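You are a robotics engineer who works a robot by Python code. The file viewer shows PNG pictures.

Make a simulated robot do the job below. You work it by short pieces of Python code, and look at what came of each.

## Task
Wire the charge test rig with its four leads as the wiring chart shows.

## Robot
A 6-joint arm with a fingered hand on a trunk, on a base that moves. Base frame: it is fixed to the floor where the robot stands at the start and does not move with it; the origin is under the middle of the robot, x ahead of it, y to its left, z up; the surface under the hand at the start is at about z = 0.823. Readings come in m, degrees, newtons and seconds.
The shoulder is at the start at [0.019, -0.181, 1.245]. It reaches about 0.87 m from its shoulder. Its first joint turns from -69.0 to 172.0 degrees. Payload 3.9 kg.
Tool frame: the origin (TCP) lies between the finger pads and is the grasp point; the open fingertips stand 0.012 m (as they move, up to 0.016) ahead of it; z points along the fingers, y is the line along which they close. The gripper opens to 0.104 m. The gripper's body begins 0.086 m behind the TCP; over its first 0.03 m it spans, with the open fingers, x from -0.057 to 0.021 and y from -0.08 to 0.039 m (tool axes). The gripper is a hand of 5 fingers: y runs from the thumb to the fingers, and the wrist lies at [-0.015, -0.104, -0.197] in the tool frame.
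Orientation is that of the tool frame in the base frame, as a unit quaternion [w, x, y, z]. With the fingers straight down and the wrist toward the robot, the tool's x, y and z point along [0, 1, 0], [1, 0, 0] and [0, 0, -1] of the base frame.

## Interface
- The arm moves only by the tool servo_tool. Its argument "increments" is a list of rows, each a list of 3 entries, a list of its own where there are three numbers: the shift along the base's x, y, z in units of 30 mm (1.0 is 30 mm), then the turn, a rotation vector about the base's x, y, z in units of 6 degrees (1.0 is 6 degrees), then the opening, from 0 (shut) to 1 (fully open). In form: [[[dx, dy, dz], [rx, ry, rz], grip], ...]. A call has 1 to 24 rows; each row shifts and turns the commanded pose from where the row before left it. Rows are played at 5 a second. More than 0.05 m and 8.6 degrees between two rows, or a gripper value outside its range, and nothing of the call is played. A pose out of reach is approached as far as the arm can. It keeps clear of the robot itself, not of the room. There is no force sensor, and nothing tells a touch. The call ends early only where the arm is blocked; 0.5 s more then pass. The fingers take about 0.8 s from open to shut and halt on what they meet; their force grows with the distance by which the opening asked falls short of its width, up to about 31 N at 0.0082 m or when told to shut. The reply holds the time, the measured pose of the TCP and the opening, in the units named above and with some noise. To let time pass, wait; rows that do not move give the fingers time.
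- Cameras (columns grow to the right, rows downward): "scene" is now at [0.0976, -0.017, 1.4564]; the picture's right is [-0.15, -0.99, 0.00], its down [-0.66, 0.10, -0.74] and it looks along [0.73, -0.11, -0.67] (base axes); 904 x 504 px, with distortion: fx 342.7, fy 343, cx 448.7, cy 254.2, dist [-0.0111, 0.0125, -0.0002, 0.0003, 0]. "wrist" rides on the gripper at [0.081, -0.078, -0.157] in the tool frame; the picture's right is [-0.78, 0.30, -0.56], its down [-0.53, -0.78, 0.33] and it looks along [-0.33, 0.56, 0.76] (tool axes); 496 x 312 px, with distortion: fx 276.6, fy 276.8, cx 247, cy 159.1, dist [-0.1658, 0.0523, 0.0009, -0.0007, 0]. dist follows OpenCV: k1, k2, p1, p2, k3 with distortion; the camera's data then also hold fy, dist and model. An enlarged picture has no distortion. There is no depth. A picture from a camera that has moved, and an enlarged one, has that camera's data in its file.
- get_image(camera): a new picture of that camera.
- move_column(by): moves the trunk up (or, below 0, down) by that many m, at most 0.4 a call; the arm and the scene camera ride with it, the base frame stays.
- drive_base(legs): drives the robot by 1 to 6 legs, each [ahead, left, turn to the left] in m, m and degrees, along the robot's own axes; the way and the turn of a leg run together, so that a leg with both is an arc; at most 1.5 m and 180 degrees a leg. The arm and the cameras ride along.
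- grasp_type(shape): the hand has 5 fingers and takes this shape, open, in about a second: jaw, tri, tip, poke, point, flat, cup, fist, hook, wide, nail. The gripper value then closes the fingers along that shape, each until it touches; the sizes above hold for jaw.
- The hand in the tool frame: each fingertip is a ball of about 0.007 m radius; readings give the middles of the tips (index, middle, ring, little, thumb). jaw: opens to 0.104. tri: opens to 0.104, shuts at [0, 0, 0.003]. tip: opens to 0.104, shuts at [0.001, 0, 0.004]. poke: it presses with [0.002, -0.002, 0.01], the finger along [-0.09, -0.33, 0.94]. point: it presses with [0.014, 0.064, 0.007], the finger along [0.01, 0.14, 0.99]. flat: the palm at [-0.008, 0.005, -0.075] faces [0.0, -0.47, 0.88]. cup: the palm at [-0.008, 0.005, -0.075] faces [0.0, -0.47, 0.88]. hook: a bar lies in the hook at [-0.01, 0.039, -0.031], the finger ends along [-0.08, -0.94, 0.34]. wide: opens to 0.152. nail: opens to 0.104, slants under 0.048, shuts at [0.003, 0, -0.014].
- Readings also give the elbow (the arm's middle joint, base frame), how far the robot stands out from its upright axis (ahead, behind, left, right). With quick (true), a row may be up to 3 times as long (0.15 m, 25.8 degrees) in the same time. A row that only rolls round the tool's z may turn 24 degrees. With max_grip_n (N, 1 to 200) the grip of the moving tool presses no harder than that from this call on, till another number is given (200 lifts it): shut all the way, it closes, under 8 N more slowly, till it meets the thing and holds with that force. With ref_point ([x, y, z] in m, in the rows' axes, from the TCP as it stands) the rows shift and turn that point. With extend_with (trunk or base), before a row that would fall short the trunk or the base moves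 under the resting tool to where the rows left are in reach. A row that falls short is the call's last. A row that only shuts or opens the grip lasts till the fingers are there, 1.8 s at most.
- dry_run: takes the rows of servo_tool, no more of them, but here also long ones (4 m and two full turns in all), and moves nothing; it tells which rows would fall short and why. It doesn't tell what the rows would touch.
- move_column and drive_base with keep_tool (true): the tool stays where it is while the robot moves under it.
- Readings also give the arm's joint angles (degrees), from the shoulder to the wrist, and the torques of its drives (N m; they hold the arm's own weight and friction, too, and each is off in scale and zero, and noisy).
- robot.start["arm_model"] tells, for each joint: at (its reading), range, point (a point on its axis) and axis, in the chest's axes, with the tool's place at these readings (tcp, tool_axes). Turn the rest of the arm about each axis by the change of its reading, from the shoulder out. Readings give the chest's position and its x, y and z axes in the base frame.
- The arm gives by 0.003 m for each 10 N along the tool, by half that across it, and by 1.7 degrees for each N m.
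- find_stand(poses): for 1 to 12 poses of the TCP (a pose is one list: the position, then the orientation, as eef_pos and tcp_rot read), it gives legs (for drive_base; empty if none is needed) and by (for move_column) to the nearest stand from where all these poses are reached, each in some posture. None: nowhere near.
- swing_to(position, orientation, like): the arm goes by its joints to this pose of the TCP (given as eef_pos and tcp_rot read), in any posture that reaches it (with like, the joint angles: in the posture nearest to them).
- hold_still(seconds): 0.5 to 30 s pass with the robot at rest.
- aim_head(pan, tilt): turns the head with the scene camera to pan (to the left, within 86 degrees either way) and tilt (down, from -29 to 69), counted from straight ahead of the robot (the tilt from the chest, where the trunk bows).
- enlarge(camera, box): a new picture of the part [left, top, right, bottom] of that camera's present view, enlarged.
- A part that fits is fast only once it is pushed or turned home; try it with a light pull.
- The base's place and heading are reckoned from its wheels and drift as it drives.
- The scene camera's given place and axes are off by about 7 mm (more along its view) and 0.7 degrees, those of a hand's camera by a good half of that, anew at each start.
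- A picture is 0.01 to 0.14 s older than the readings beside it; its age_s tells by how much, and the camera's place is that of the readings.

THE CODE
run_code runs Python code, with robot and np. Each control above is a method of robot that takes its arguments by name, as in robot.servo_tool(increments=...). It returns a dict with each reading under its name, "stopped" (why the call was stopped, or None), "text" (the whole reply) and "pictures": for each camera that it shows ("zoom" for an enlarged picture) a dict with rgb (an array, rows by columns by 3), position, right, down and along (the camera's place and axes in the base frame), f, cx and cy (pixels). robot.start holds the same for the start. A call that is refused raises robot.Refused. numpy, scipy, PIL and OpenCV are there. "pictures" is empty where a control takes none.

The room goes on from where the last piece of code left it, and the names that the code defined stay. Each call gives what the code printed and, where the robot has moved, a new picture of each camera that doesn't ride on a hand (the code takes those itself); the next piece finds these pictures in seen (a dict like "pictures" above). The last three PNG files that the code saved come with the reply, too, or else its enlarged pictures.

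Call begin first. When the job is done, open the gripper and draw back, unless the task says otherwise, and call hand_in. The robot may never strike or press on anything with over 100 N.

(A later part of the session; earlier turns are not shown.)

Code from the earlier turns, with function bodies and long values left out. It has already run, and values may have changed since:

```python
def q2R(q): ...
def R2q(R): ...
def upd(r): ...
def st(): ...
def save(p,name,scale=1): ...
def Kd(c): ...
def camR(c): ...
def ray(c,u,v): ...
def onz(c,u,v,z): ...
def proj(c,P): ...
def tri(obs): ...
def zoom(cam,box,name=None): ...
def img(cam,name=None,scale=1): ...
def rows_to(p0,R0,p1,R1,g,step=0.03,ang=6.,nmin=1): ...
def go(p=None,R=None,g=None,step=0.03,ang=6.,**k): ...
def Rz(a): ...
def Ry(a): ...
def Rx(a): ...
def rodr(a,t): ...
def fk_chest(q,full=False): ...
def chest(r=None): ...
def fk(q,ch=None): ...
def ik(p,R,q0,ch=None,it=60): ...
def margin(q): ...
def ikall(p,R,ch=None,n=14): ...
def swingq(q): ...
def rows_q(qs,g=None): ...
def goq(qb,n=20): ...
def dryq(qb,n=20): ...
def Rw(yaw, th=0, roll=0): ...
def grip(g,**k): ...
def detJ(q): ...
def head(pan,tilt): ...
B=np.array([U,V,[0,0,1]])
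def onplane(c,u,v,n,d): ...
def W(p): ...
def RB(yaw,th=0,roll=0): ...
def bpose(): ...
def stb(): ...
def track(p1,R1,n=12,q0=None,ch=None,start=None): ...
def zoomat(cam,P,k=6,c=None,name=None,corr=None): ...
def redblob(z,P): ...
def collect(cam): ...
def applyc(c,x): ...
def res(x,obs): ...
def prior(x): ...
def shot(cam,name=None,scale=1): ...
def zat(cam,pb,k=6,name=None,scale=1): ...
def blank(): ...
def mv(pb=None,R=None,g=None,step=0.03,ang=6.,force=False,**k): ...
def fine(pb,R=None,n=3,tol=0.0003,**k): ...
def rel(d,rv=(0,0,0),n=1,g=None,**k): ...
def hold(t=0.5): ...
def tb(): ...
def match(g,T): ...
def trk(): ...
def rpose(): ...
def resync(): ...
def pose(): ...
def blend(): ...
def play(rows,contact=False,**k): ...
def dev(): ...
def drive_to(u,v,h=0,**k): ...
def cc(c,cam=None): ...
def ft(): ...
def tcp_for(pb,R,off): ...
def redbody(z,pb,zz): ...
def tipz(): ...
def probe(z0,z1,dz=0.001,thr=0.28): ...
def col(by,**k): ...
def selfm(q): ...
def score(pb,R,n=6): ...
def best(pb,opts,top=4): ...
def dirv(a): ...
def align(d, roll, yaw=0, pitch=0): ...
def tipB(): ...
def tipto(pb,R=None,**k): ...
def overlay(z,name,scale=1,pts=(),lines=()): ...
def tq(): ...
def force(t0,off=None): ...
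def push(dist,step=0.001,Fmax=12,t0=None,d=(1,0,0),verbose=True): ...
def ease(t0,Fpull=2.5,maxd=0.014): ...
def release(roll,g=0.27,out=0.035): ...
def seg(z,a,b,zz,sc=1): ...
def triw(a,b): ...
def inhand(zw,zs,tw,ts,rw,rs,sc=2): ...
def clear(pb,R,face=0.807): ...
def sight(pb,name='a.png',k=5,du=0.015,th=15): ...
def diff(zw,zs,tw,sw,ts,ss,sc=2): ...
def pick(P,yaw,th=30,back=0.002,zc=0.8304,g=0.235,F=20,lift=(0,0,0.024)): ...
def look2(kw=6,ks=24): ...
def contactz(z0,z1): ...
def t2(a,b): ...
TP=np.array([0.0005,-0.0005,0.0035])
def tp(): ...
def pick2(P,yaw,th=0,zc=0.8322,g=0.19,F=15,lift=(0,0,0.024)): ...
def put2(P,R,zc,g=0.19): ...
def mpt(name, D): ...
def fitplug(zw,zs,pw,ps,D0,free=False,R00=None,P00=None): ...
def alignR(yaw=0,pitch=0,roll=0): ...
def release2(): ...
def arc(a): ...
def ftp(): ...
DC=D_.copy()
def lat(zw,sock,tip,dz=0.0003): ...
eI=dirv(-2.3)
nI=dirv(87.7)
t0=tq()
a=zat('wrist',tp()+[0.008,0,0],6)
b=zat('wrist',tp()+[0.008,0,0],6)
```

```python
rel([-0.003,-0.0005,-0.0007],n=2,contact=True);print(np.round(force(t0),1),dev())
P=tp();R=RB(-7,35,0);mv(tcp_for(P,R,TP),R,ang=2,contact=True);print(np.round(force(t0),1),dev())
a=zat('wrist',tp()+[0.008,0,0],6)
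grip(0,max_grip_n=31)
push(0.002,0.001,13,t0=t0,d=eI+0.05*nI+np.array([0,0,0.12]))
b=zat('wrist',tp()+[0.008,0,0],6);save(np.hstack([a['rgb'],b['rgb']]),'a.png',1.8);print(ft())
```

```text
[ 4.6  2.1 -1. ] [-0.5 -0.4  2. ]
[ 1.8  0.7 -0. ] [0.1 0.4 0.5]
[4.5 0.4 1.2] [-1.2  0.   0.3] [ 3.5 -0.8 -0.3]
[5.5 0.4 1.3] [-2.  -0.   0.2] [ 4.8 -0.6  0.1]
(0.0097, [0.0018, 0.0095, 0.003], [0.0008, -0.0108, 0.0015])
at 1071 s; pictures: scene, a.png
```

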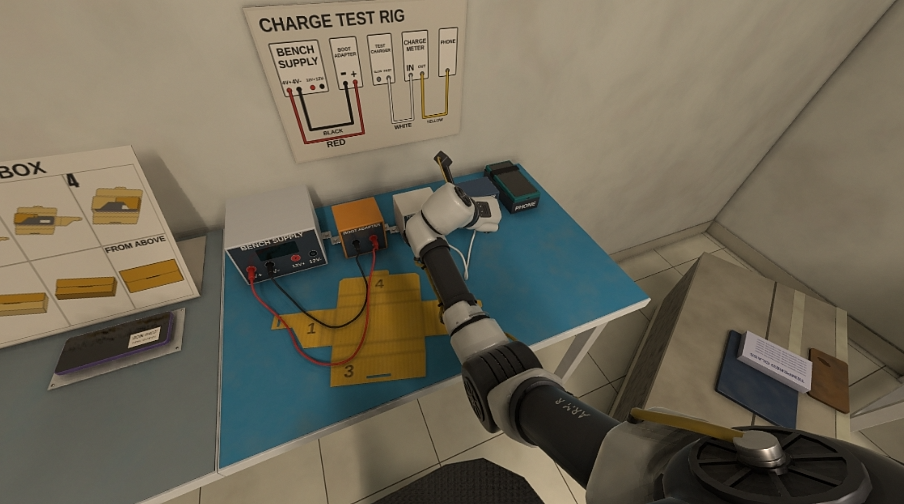

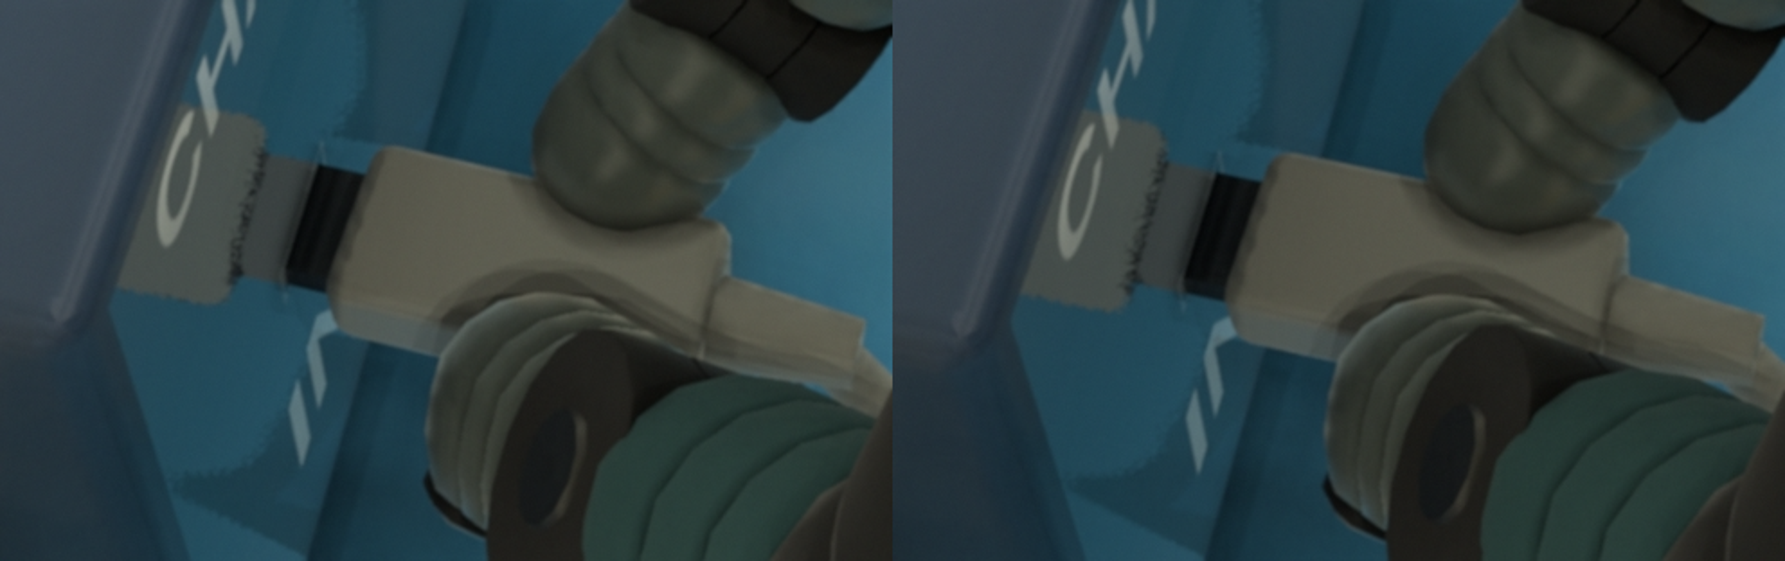

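```python
ims=[]
for i in range(2):
    push(0.003,0.001,15,t0=t0,d=eI+0.15*nI+np.array([0,0,0.2]))
    ims.append(zat('wrist',tp()+[0.008,0,0],6)['rgb'])
    if force(t0)[0]>15: break
save(np.hstack(ims),'a.png',1.8);print(ft())
```

```text
[6.6 0.5 1.5] [-2.6 -0.3  0.1] [ 6.3  0.3 -0. ]
[7.6 0.6 1.7] [-3.4  0.3  1.3] [10.7 -1.6 -2.5]
[8.6 0.7 1.9] [-4.4  0.1  1.1] [ 9.2 -0.3 -1.6]
[9.6 0.8 2.1] [-4.7 -0.8  1. ] [10.   0.6 -1.2]
[10.6  0.9  2.3] [-4.4 -0.6  1.4] [11.8 -0.3 -2.1]
[11.6  1.   2.5] [-5.2 -0.6  1.2] [14.6 -0.8 -2.2]
(0.0099, [0.0007, 0.0099, 0.0034], [-0.0009, -0.0107, 0.0023])
at 1073 s; pictures: scene, a.png
```

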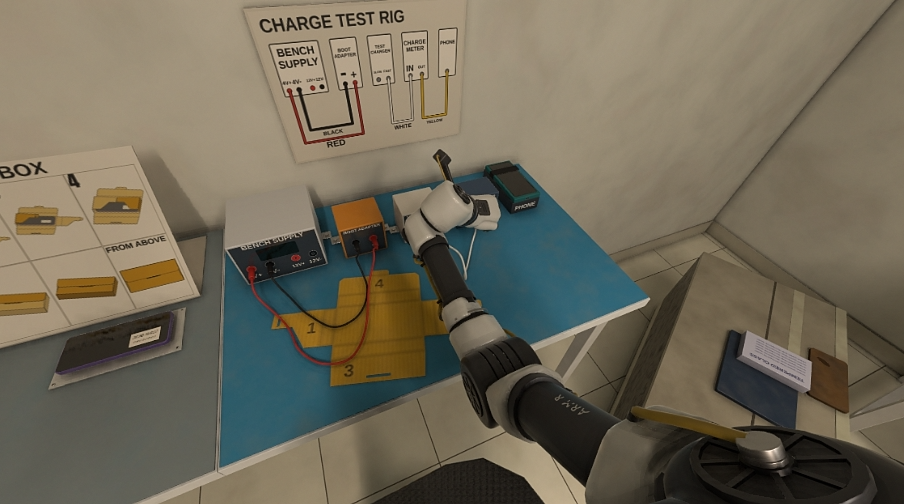

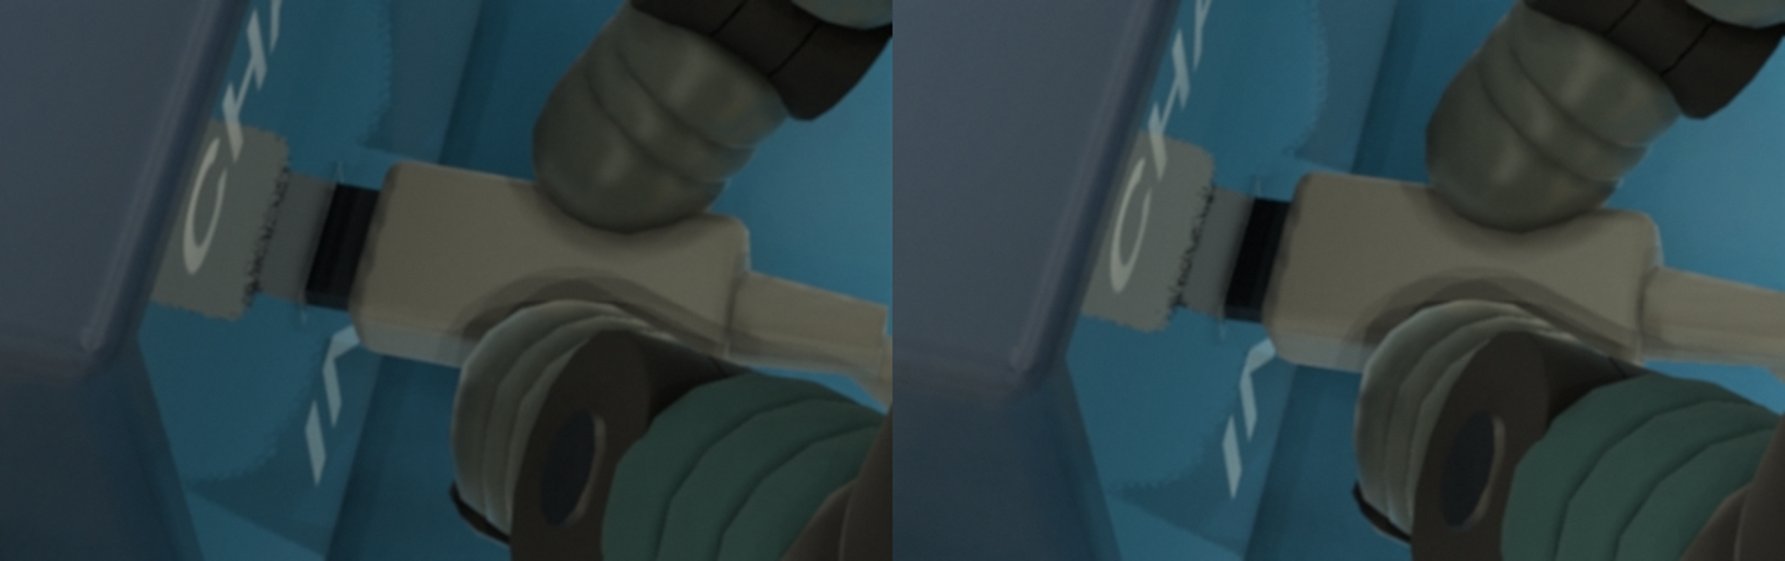

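```python
ims=[]
for d in ([0,0.0005,0.0007],[0,0.0005,0.0007],[0,0.0003,0.0007],[0,0.0,0.0007]):
    rel(d,contact=True);F=force(t0);print(np.round(F,1),dev())
    ims.append(zat('wrist',tp()+[0.008,0,0],6)['rgb'])
save(np.vstack([np.hstack(ims[:2]),np.hstack(ims[2:])]),'a.png',1.6);print(ft())
```

```text
[12.9  0.  -1.9] [-5.2 -1.1  0.6]
[13.2  0.2 -1.6] [-3.6 -1.7  2.1]
[11.3  1.4 -1. ] [-4.1 -0.9 -0. ]
[13.1  0.5 -0.8] [-4.1 -1.6  1.2]
(0.0097, [0.0007, 0.0099, 0.0034], [-0.0002, -0.011, 0.0017])
at 1075 s; pictures: scene, a.png
```

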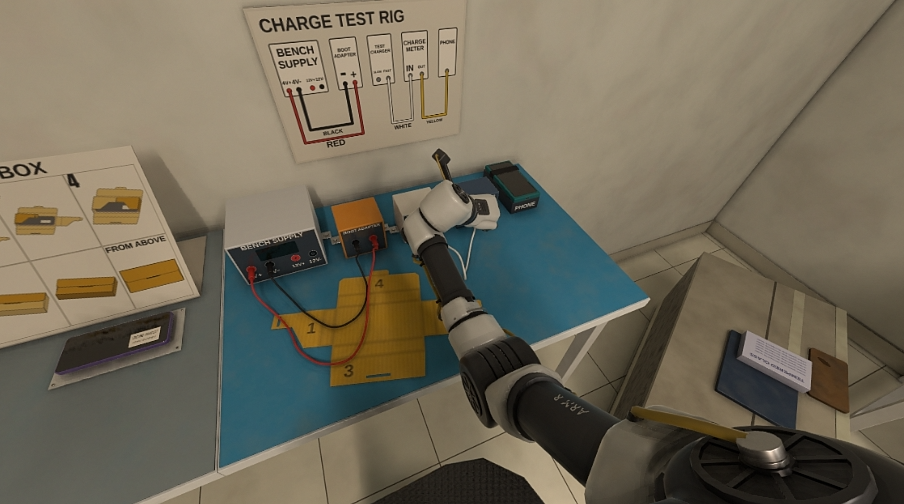

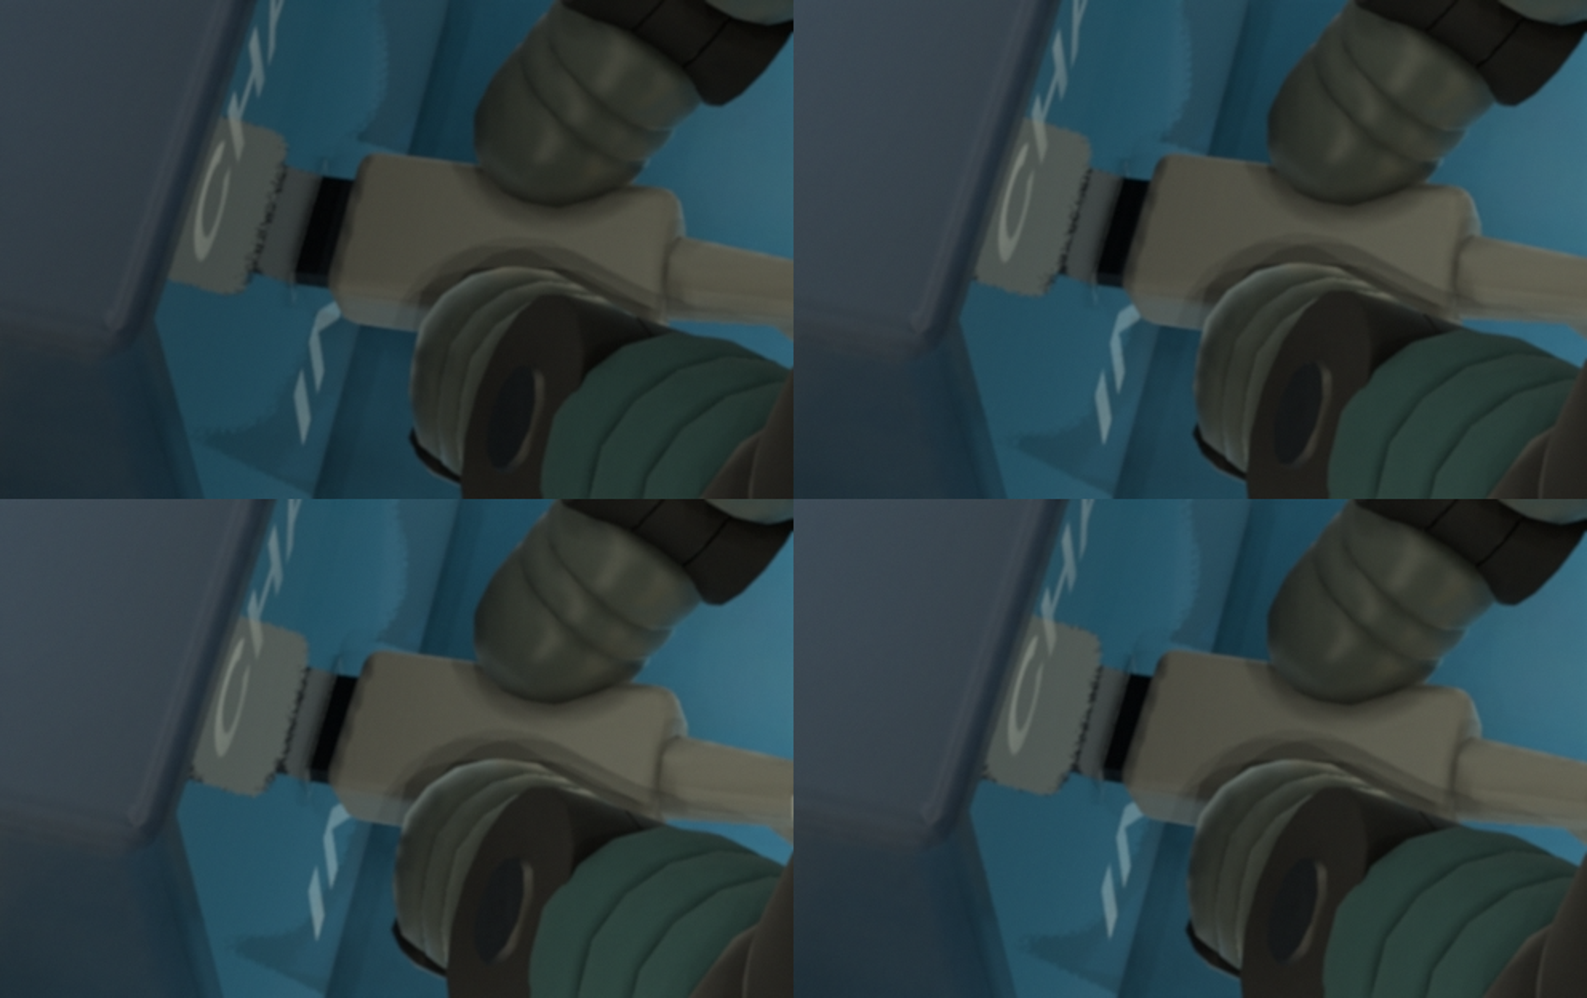

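```python
ims=[]
for i in range(2):
    push(0.002,0.001,19,t0=t0,d=eI+0.1*nI+np.array([0,0,0.1]))
    ims.append(zat('wrist',tp()+[0.008,0,0],6)['rgb'])
    if force(t0)[0]>19: break
save(np.hstack(ims),'a.png',1.8);print(ft())
```

```text
[12.6  2.4  5.4] [-4.9 -1.7  1.4] [13.4  0.9  0.3]
[13.6  2.4  5.5] [-4.6 -1.4  0.3] [15.2  0.2 -1. ]
[14.6  2.5  5.6] [-0.2  0.6  3.1] [ 0.3 -0.6 -3.1]
[15.6  2.6  5.7] [ 0.7  4.9 -0.5] [ 1.6 -6.4 -1.4]
(0.0002, [0.0061, -0.0167, -0.0067], [-0.0074, 0.0066, -0.0017])
at 1078 s; pictures: scene, a.png
```

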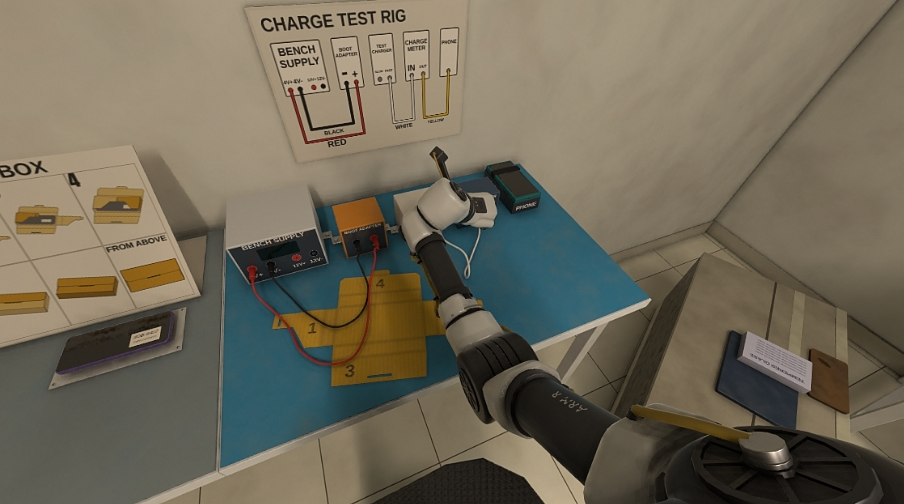

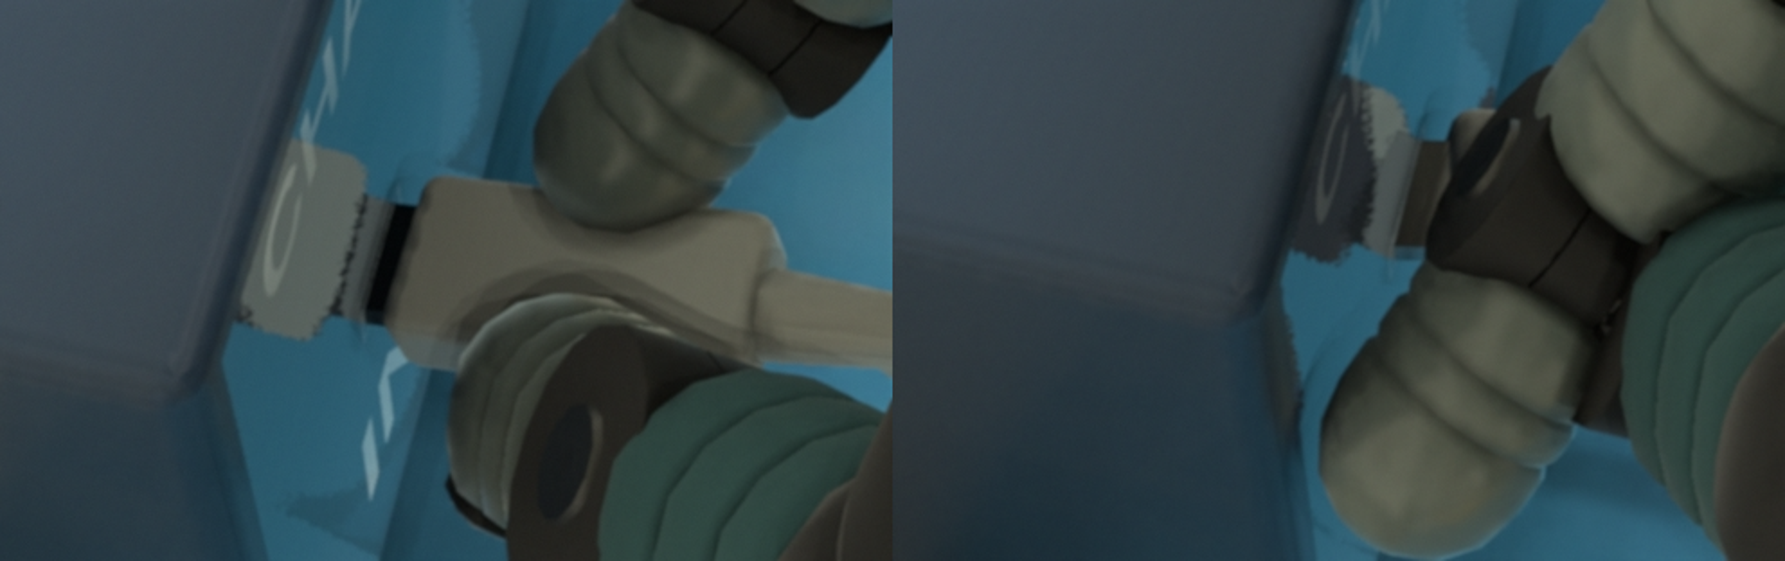

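```python
grip(0,max_grip_n=1);print(ft(),np.round(force(t0),1))
rel([-0.001,0.0015,0.009],n=3,contact=True);print(ft(),np.round(force(t0),1),dev())
rel([-0.012,0,0.012],n=3,contact=True)
grip(0.24,max_grip_n=200)
rel([-0.02,0,0.008],n=2,contact=True)
R=RB(45,35,0);mv(tcp_for([0.70,-0.46,0.895],R,TP),R,step=0.015,ang=5);hold();print(ft())
Sk=np.array([0.7848,-0.4168,0.8706])
zw=zat('wrist',Sk-[0.018,0,0.003],5,'a.png',2);zs=zat('scene',Sk-[0.018,0,0.003],20,'b.png')
```

```text
(0.0002, [0.004, -0.0084, -0.0016], [-0.0074, 0.0021, -0.0014]) [ 2.5 -3.8 -2.3]
(0.0002, [0.0034, -0.007, 0.0001], [-0.0064, 0.0031, 0.0005]) [0.  0.4 0.7] [-0.4 -0.2  0.6]
(0.0264, [0.0, 0.0196, 0.0035], [0.0004, -0.02, 0.0032])
at 1086 s; pictures: scene, a.png, b.png
```

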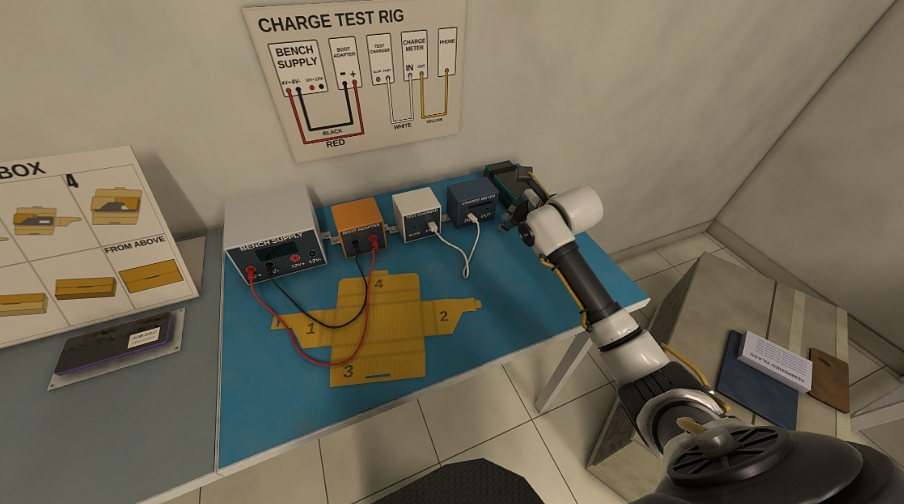

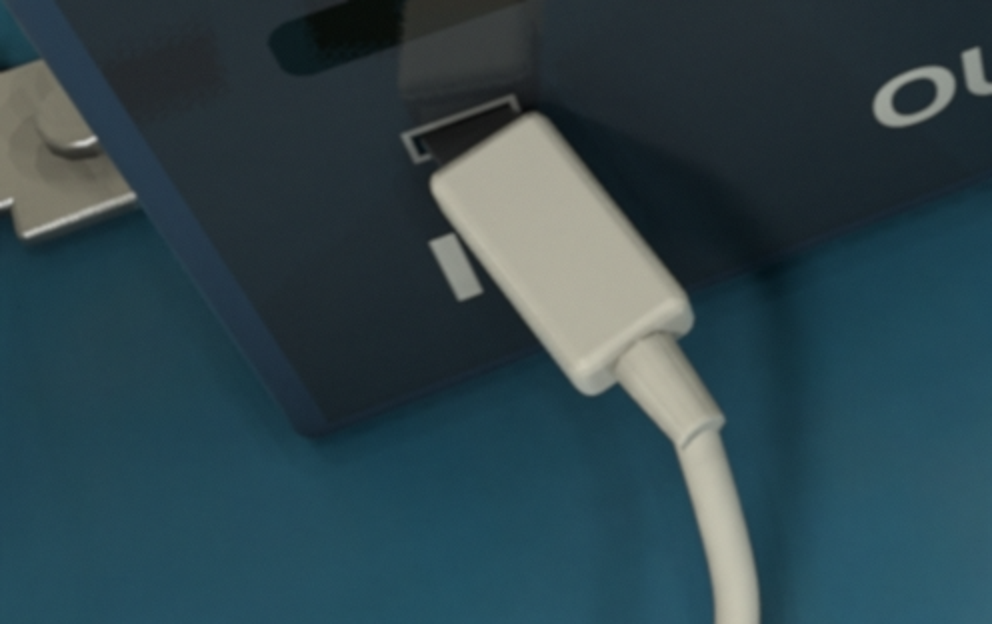

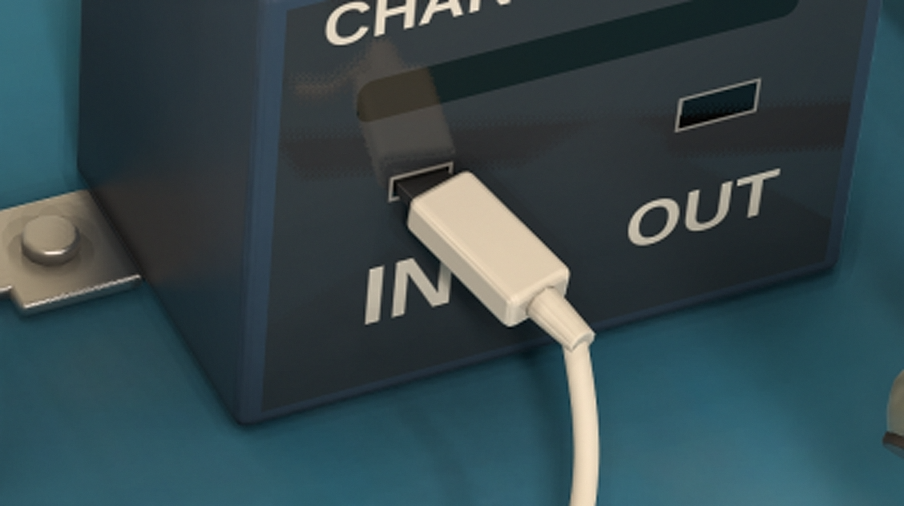

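```python
sW=np.mean([(401,134),(516,94),(523,123),(414,164)],0);sS=np.mean([(389,178),(452,161),(451,186),(388,203)],0)
P,e_=triw((zw,sW[0]/2,sW[1]/2),(zs,*sS));Ss=B@P;print(Ss,e_)
pw={'fRT':(538,108),'fLT':(428,177),'rRT':(688,292),'rLT':(580,363),'rRB':(696,328),'rLB':(588,399)}
ps={'fRT':(469,168),'fLT':(410,197),'rRT':(572,266),'rLT':(509,297),'rLB':(507,329),'fLB':(407,228)}
a_,b_,_=fitplug(zw,zs,pw,ps,DC,False,np.eye(3),Ss+[0.0025,0,0])
p,R=pose();Tp=B@(p+R@a_);Rp=B@R@b_
print('tip-sock',(Tp-Ss)*1000,'pinch-sock',(Tp-0.0235*Rp[:,0]-Ss)*1000)
G=Sk+(Tp-0.0235*Rp[:,0]-Ss)
R=RB(5,35,0)
mv(tcp_for(G+[-0.04,0,0.035],R,TP),R,step=0.015,ang=5)
mv(tcp_for(G+[-0.003,0,0.018],R,TP),R,step=0.008);hold()
zw=zat('wrist',G,6,'a.png',2)
```

```text
[ 0.7862 -0.4188  0.8689] [-0.0013 -0.0005 -0.001 ]
tip [ 0.7893 -0.4189  0.8679] yaw,pitch(+down),roll [12.2 -4.3 -1.3] skew 1.6 dims [ 6.4  8.5  2.3  1.6 25.3 11.   6.8] rms 0.34 max 0.67
tip-sock [ 3.1008 -0.0943 -1.0761] pinch-sock [-19.8058  -5.0445  -2.818 ]
at 1090 s; pictures: scene, a.png
```

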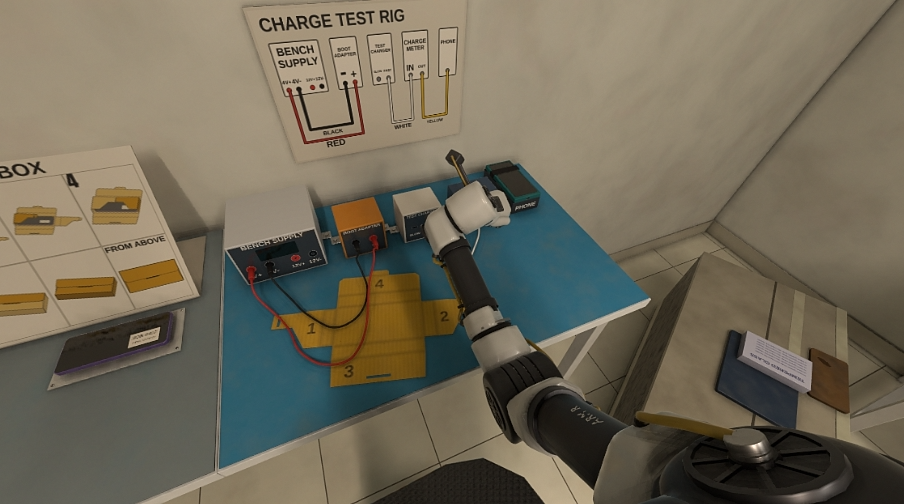

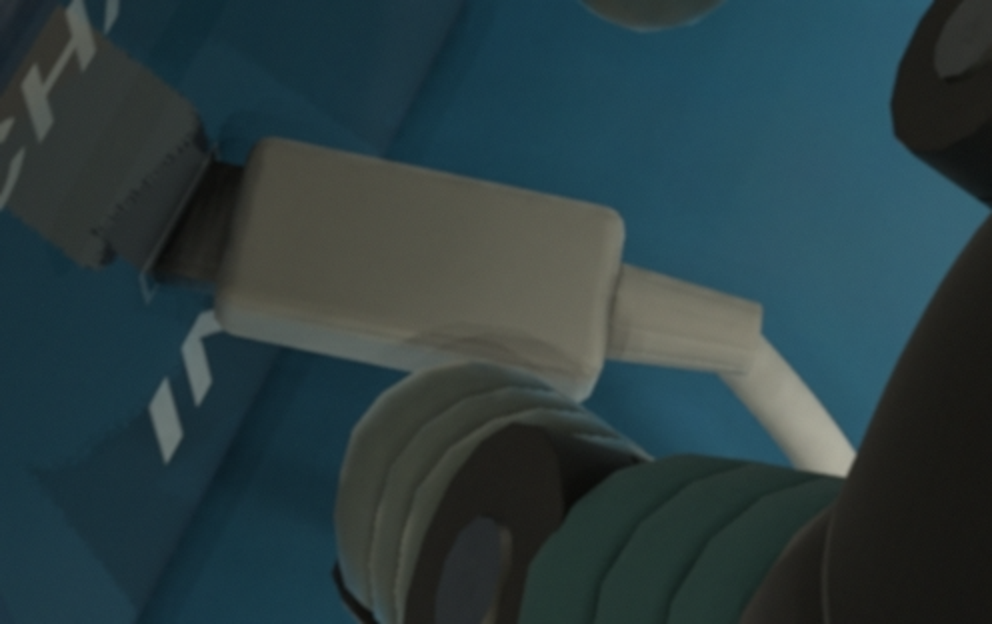

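```python
A,C,yaw=seg(zw,(238,212),(611,286),0.8708,2);print(A,C,yaw,np.linalg.norm(A-C))
Sw=B@onz(zw,181/2,222/2,0.869);print(Sw)
G2=A+(C-A)*0.62;G2[2]=0.8660;print(G2,G)
mv(tcp_for(G2+[0,0,0.008],R,TP),R,step=0.005);mv(tcp_for(G2,R,TP),R,step=0.003);hold()
a=zat('wrist',tp()+[0.005,0,0],6);print(dev())
t0=tq()
grip(0.17,max_grip_n=3);hold()
b=zat('wrist',tp()+[0.005,0,0],6);save(np.hstack([a['rgb'],b['rgb']]),'a.png',1.8);print(ft())
```

```text
[ 0.7827 -0.4201  0.8708] [ 0.7579 -0.4247  0.8708] 10.615472023859855 0.02517852766456973
[ 0.7863 -0.4186  0.869 ]
[ 0.7673 -0.4229  0.866 ] [ 0.765  -0.4218  0.8678]
[-0.   0.1 -0.2]
(0.0187, [0.0016, 0.0157, 0.0043], [0.0001, -0.0167, 0.0028])
at 1095 s; pictures: scene, a.png
```

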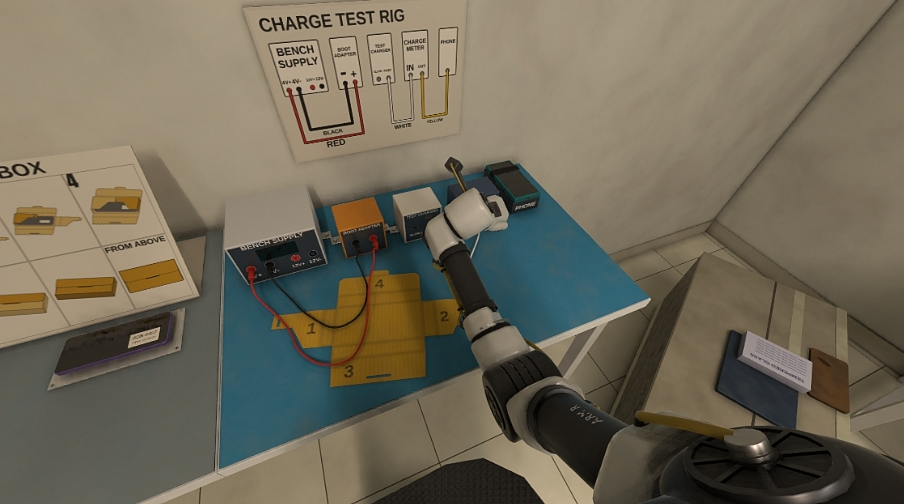

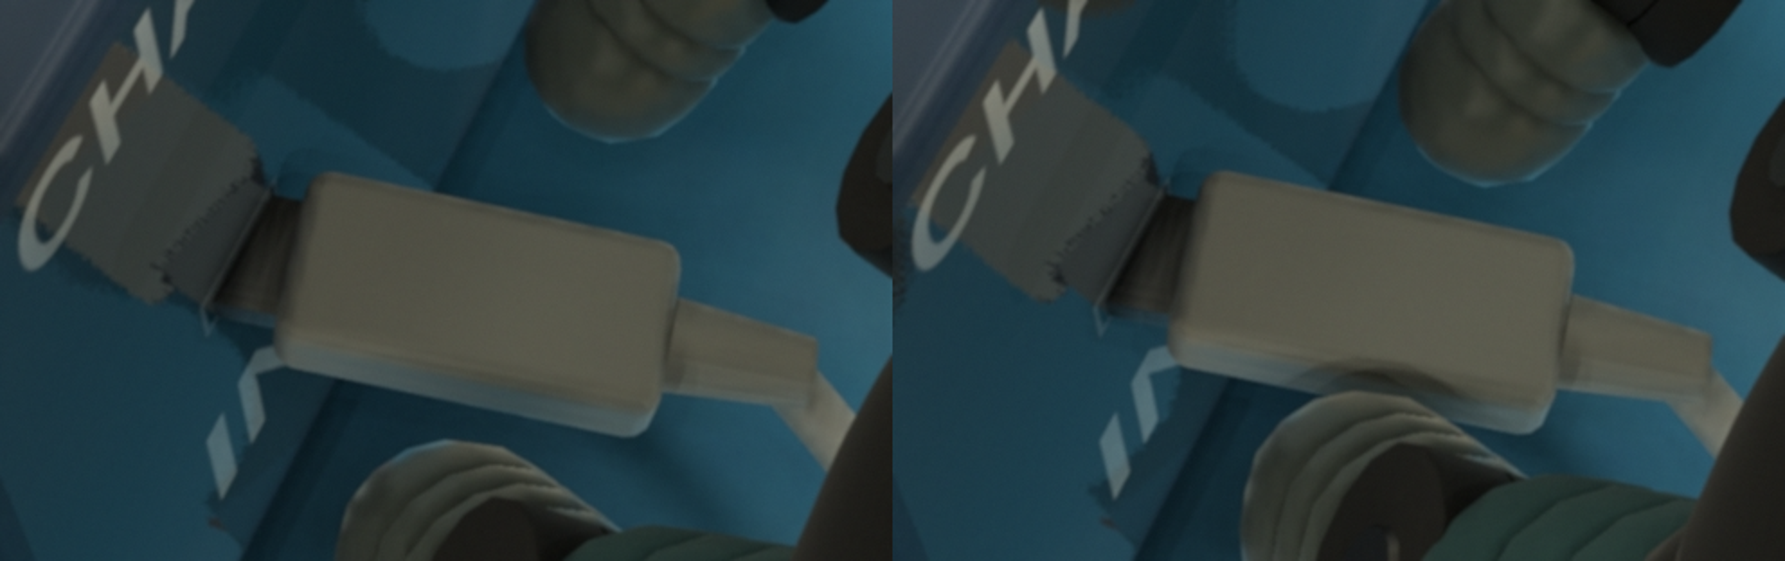

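```python
rel([-0.0002,0.0012,0])
grip(0,max_grip_n=4);hold();print(ft(),np.round(force(t0),1))
ims=[zat('wrist',tp()+[0.005,0,0],6)['rgb']]
grip(0,max_grip_n=15);print(ft(),np.round(force(t0),1))
ims.append(zat('wrist',tp()+[0.005,0,0],6)['rgb'])
rad=np.linalg.norm((tp()-Sw)[:2]);print(rad,tp())
for yy,pa,z_ in [(-1,2.5,0.867),(-7,-2.3,0.868)]:
    P=Sw-(rad-0.0005)*dirv(pa);P[2]=z_;R=RB(yy,35,0);mv(tcp_for(P,R,TP),R,ang=2,contact=True);print(np.round(force(t0),1),dev())
    ims.append(zat('wrist',tp()+[0.005,0,0],6)['rgb'])
save(np.vstack([np.hstack(ims[:2]),np.hstack(ims[2:])]),'a.png',1.6);print(ft())
```

```text
(0.0088, [0.0012, 0.011, 0.0039], [-0.0005, -0.0129, 0.0031]) [-0.1  0.6  0.1]
(0.0079, [0.0113, 0.0077, 0.0037], [-0.0003, -0.0114, 0.0014]) [1.4 2.5 0.7]
0.01934497956178534 [ 0.7672 -0.4216  0.8659]
[-0.6 -1.1  1. ] [-0.4  1.5  0.3]
[-1.2  4.2  2. ] [ 1.3 -0.6  0.1]
(0.0058, [0.0064, 0.0069, 0.0035], [0.0023, -0.0071, 0.0026])
at 1100 s; pictures: scene, a.png
```

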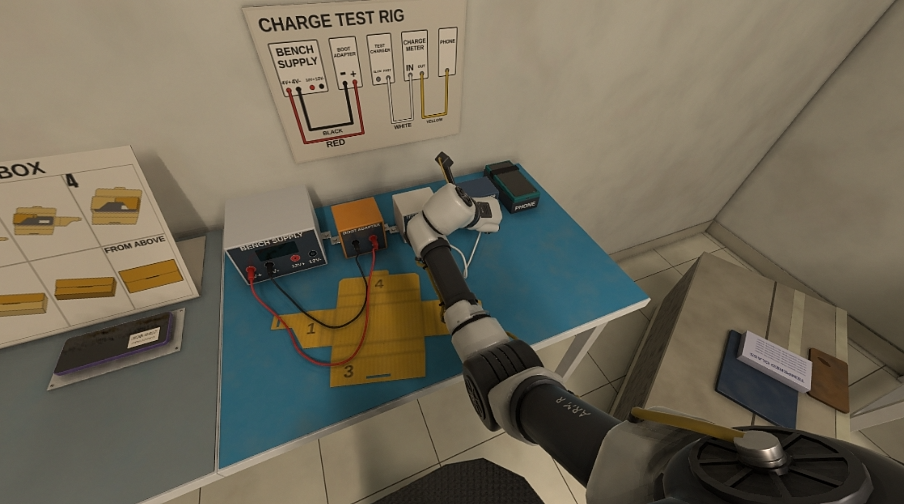

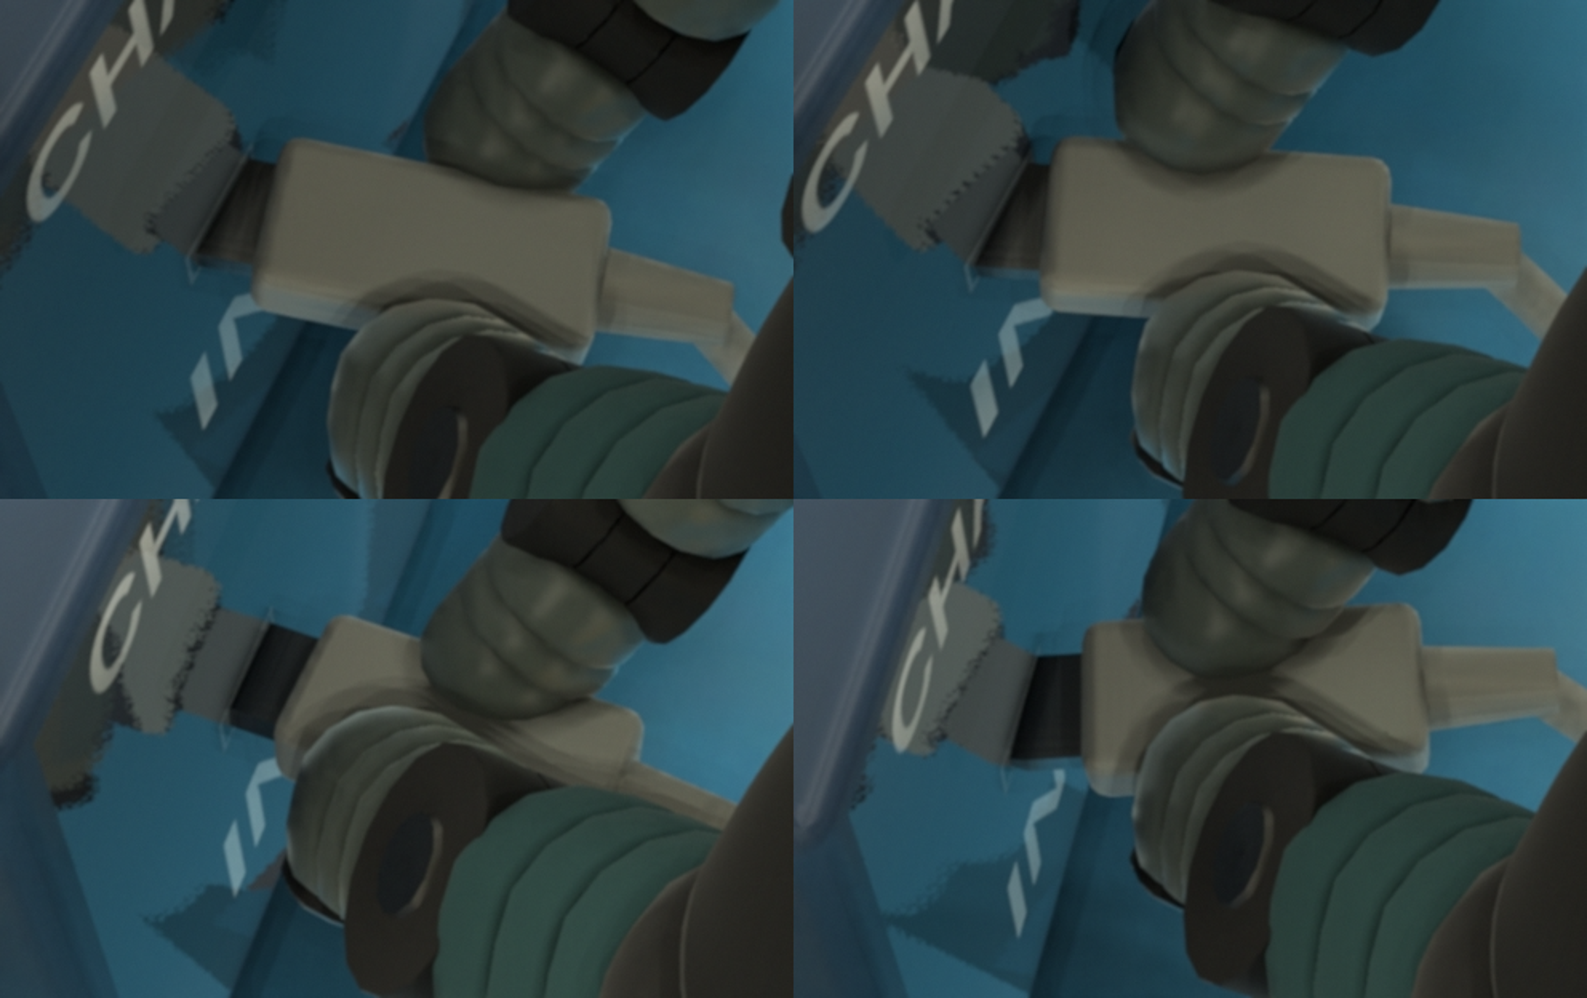

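```python
grip(0,max_grip_n=6);print(ft(),np.round(force(t0),1))
a=zat('wrist',tp()+[0.005,0,0],6)
rel([0.0012,0,-0.0008],contact=True);print(ft(),np.round(force(t0),1))
rel([0.001,0,-0.0004],contact=True);print(ft(),np.round(force(t0),1))
b=zat('wrist',tp()+[0.005,0,0],6);save(np.hstack([a['rgb'],b['rgb']]),'a.png',1.8)
```

```text
(0.0066, [0.0024, 0.007, 0.0033], [0.0026, -0.0098, 0.0018]) [-1.2  0.   0.7]
(0.0068, [0.0006, 0.0072, 0.0031], [0.0015, -0.0093, 0.0026]) [-0.4  0.9  1.5]
(0.0068, [0.0006, 0.0072, 0.0031], [0.0015, -0.0093, 0.0026]) [0.6 1.1 1.4]
at 1102 s; pictures: scene, a.png
```

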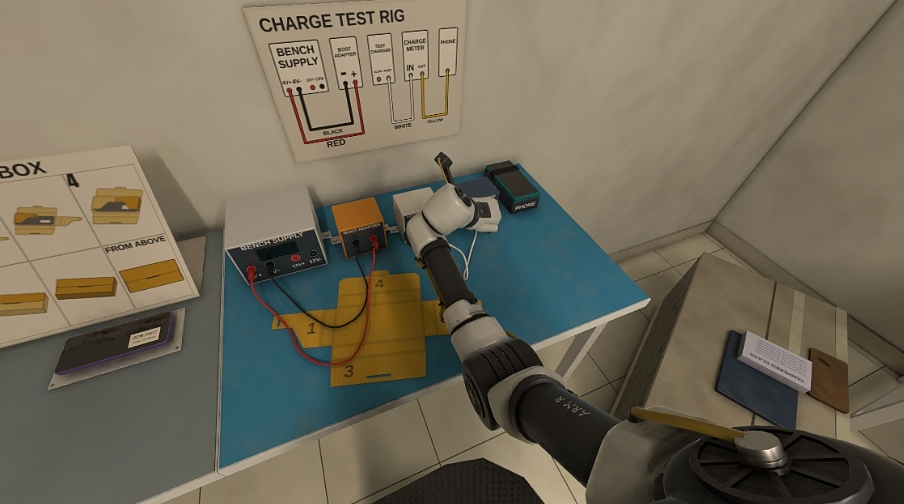

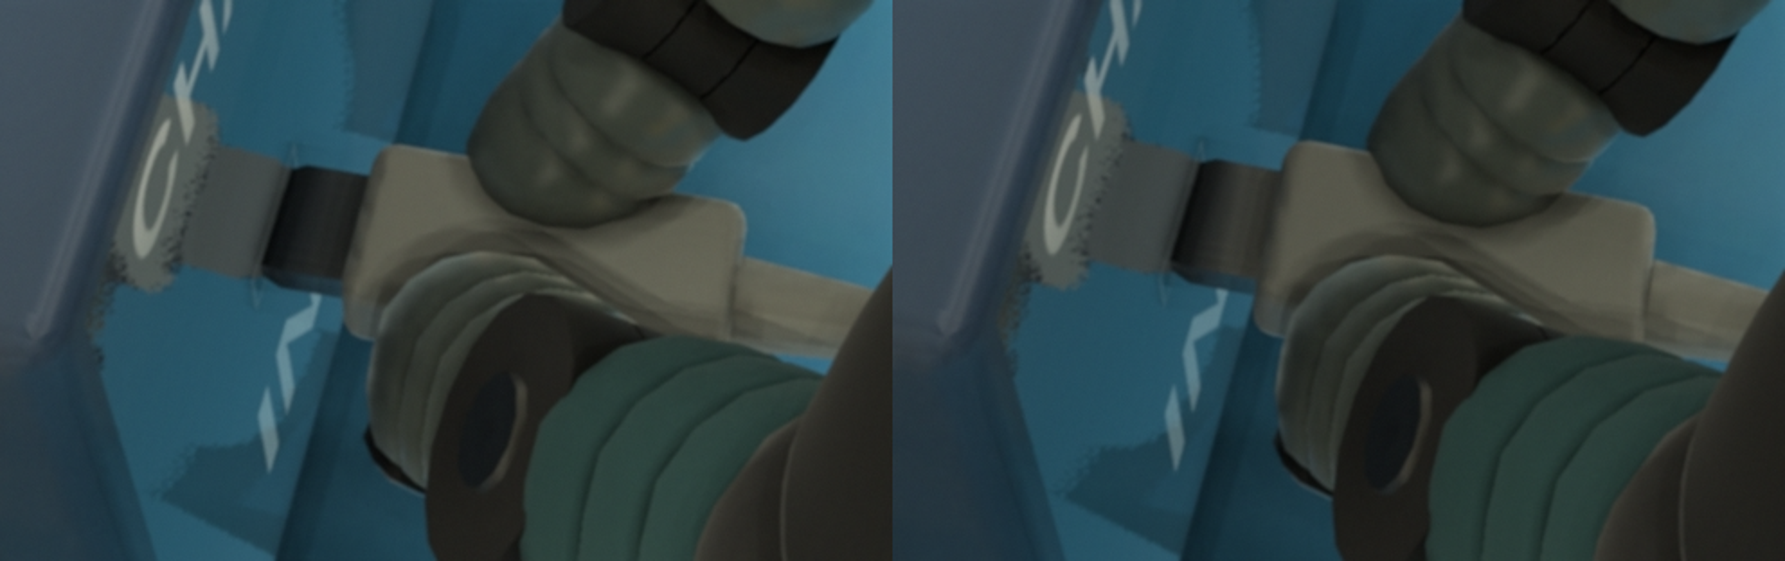

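```python
hold();print(ft(),dev(),tp());hold();print(ft())
zw=zat('wrist',tp()+[0.003,0,0],6)
im=np.clip(zw['rgb'].astype(float)*1.9,0,255).astype(np.uint8);save(im,'a.png',3)
zs=zat('scene',tp(),8,'b.png')
```

```text
(0.0068, [0.0006, 0.0072, 0.0031], [0.0015, -0.0093, 0.0026]) [-1.4  0.1  1.2] [ 0.7697 -0.4179  0.8668]
(0.0071, [0.0006, 0.0072, 0.0031], [0.0015, -0.0093, 0.0026])
at 1103 s; pictures: scene, a.png, b.png
```

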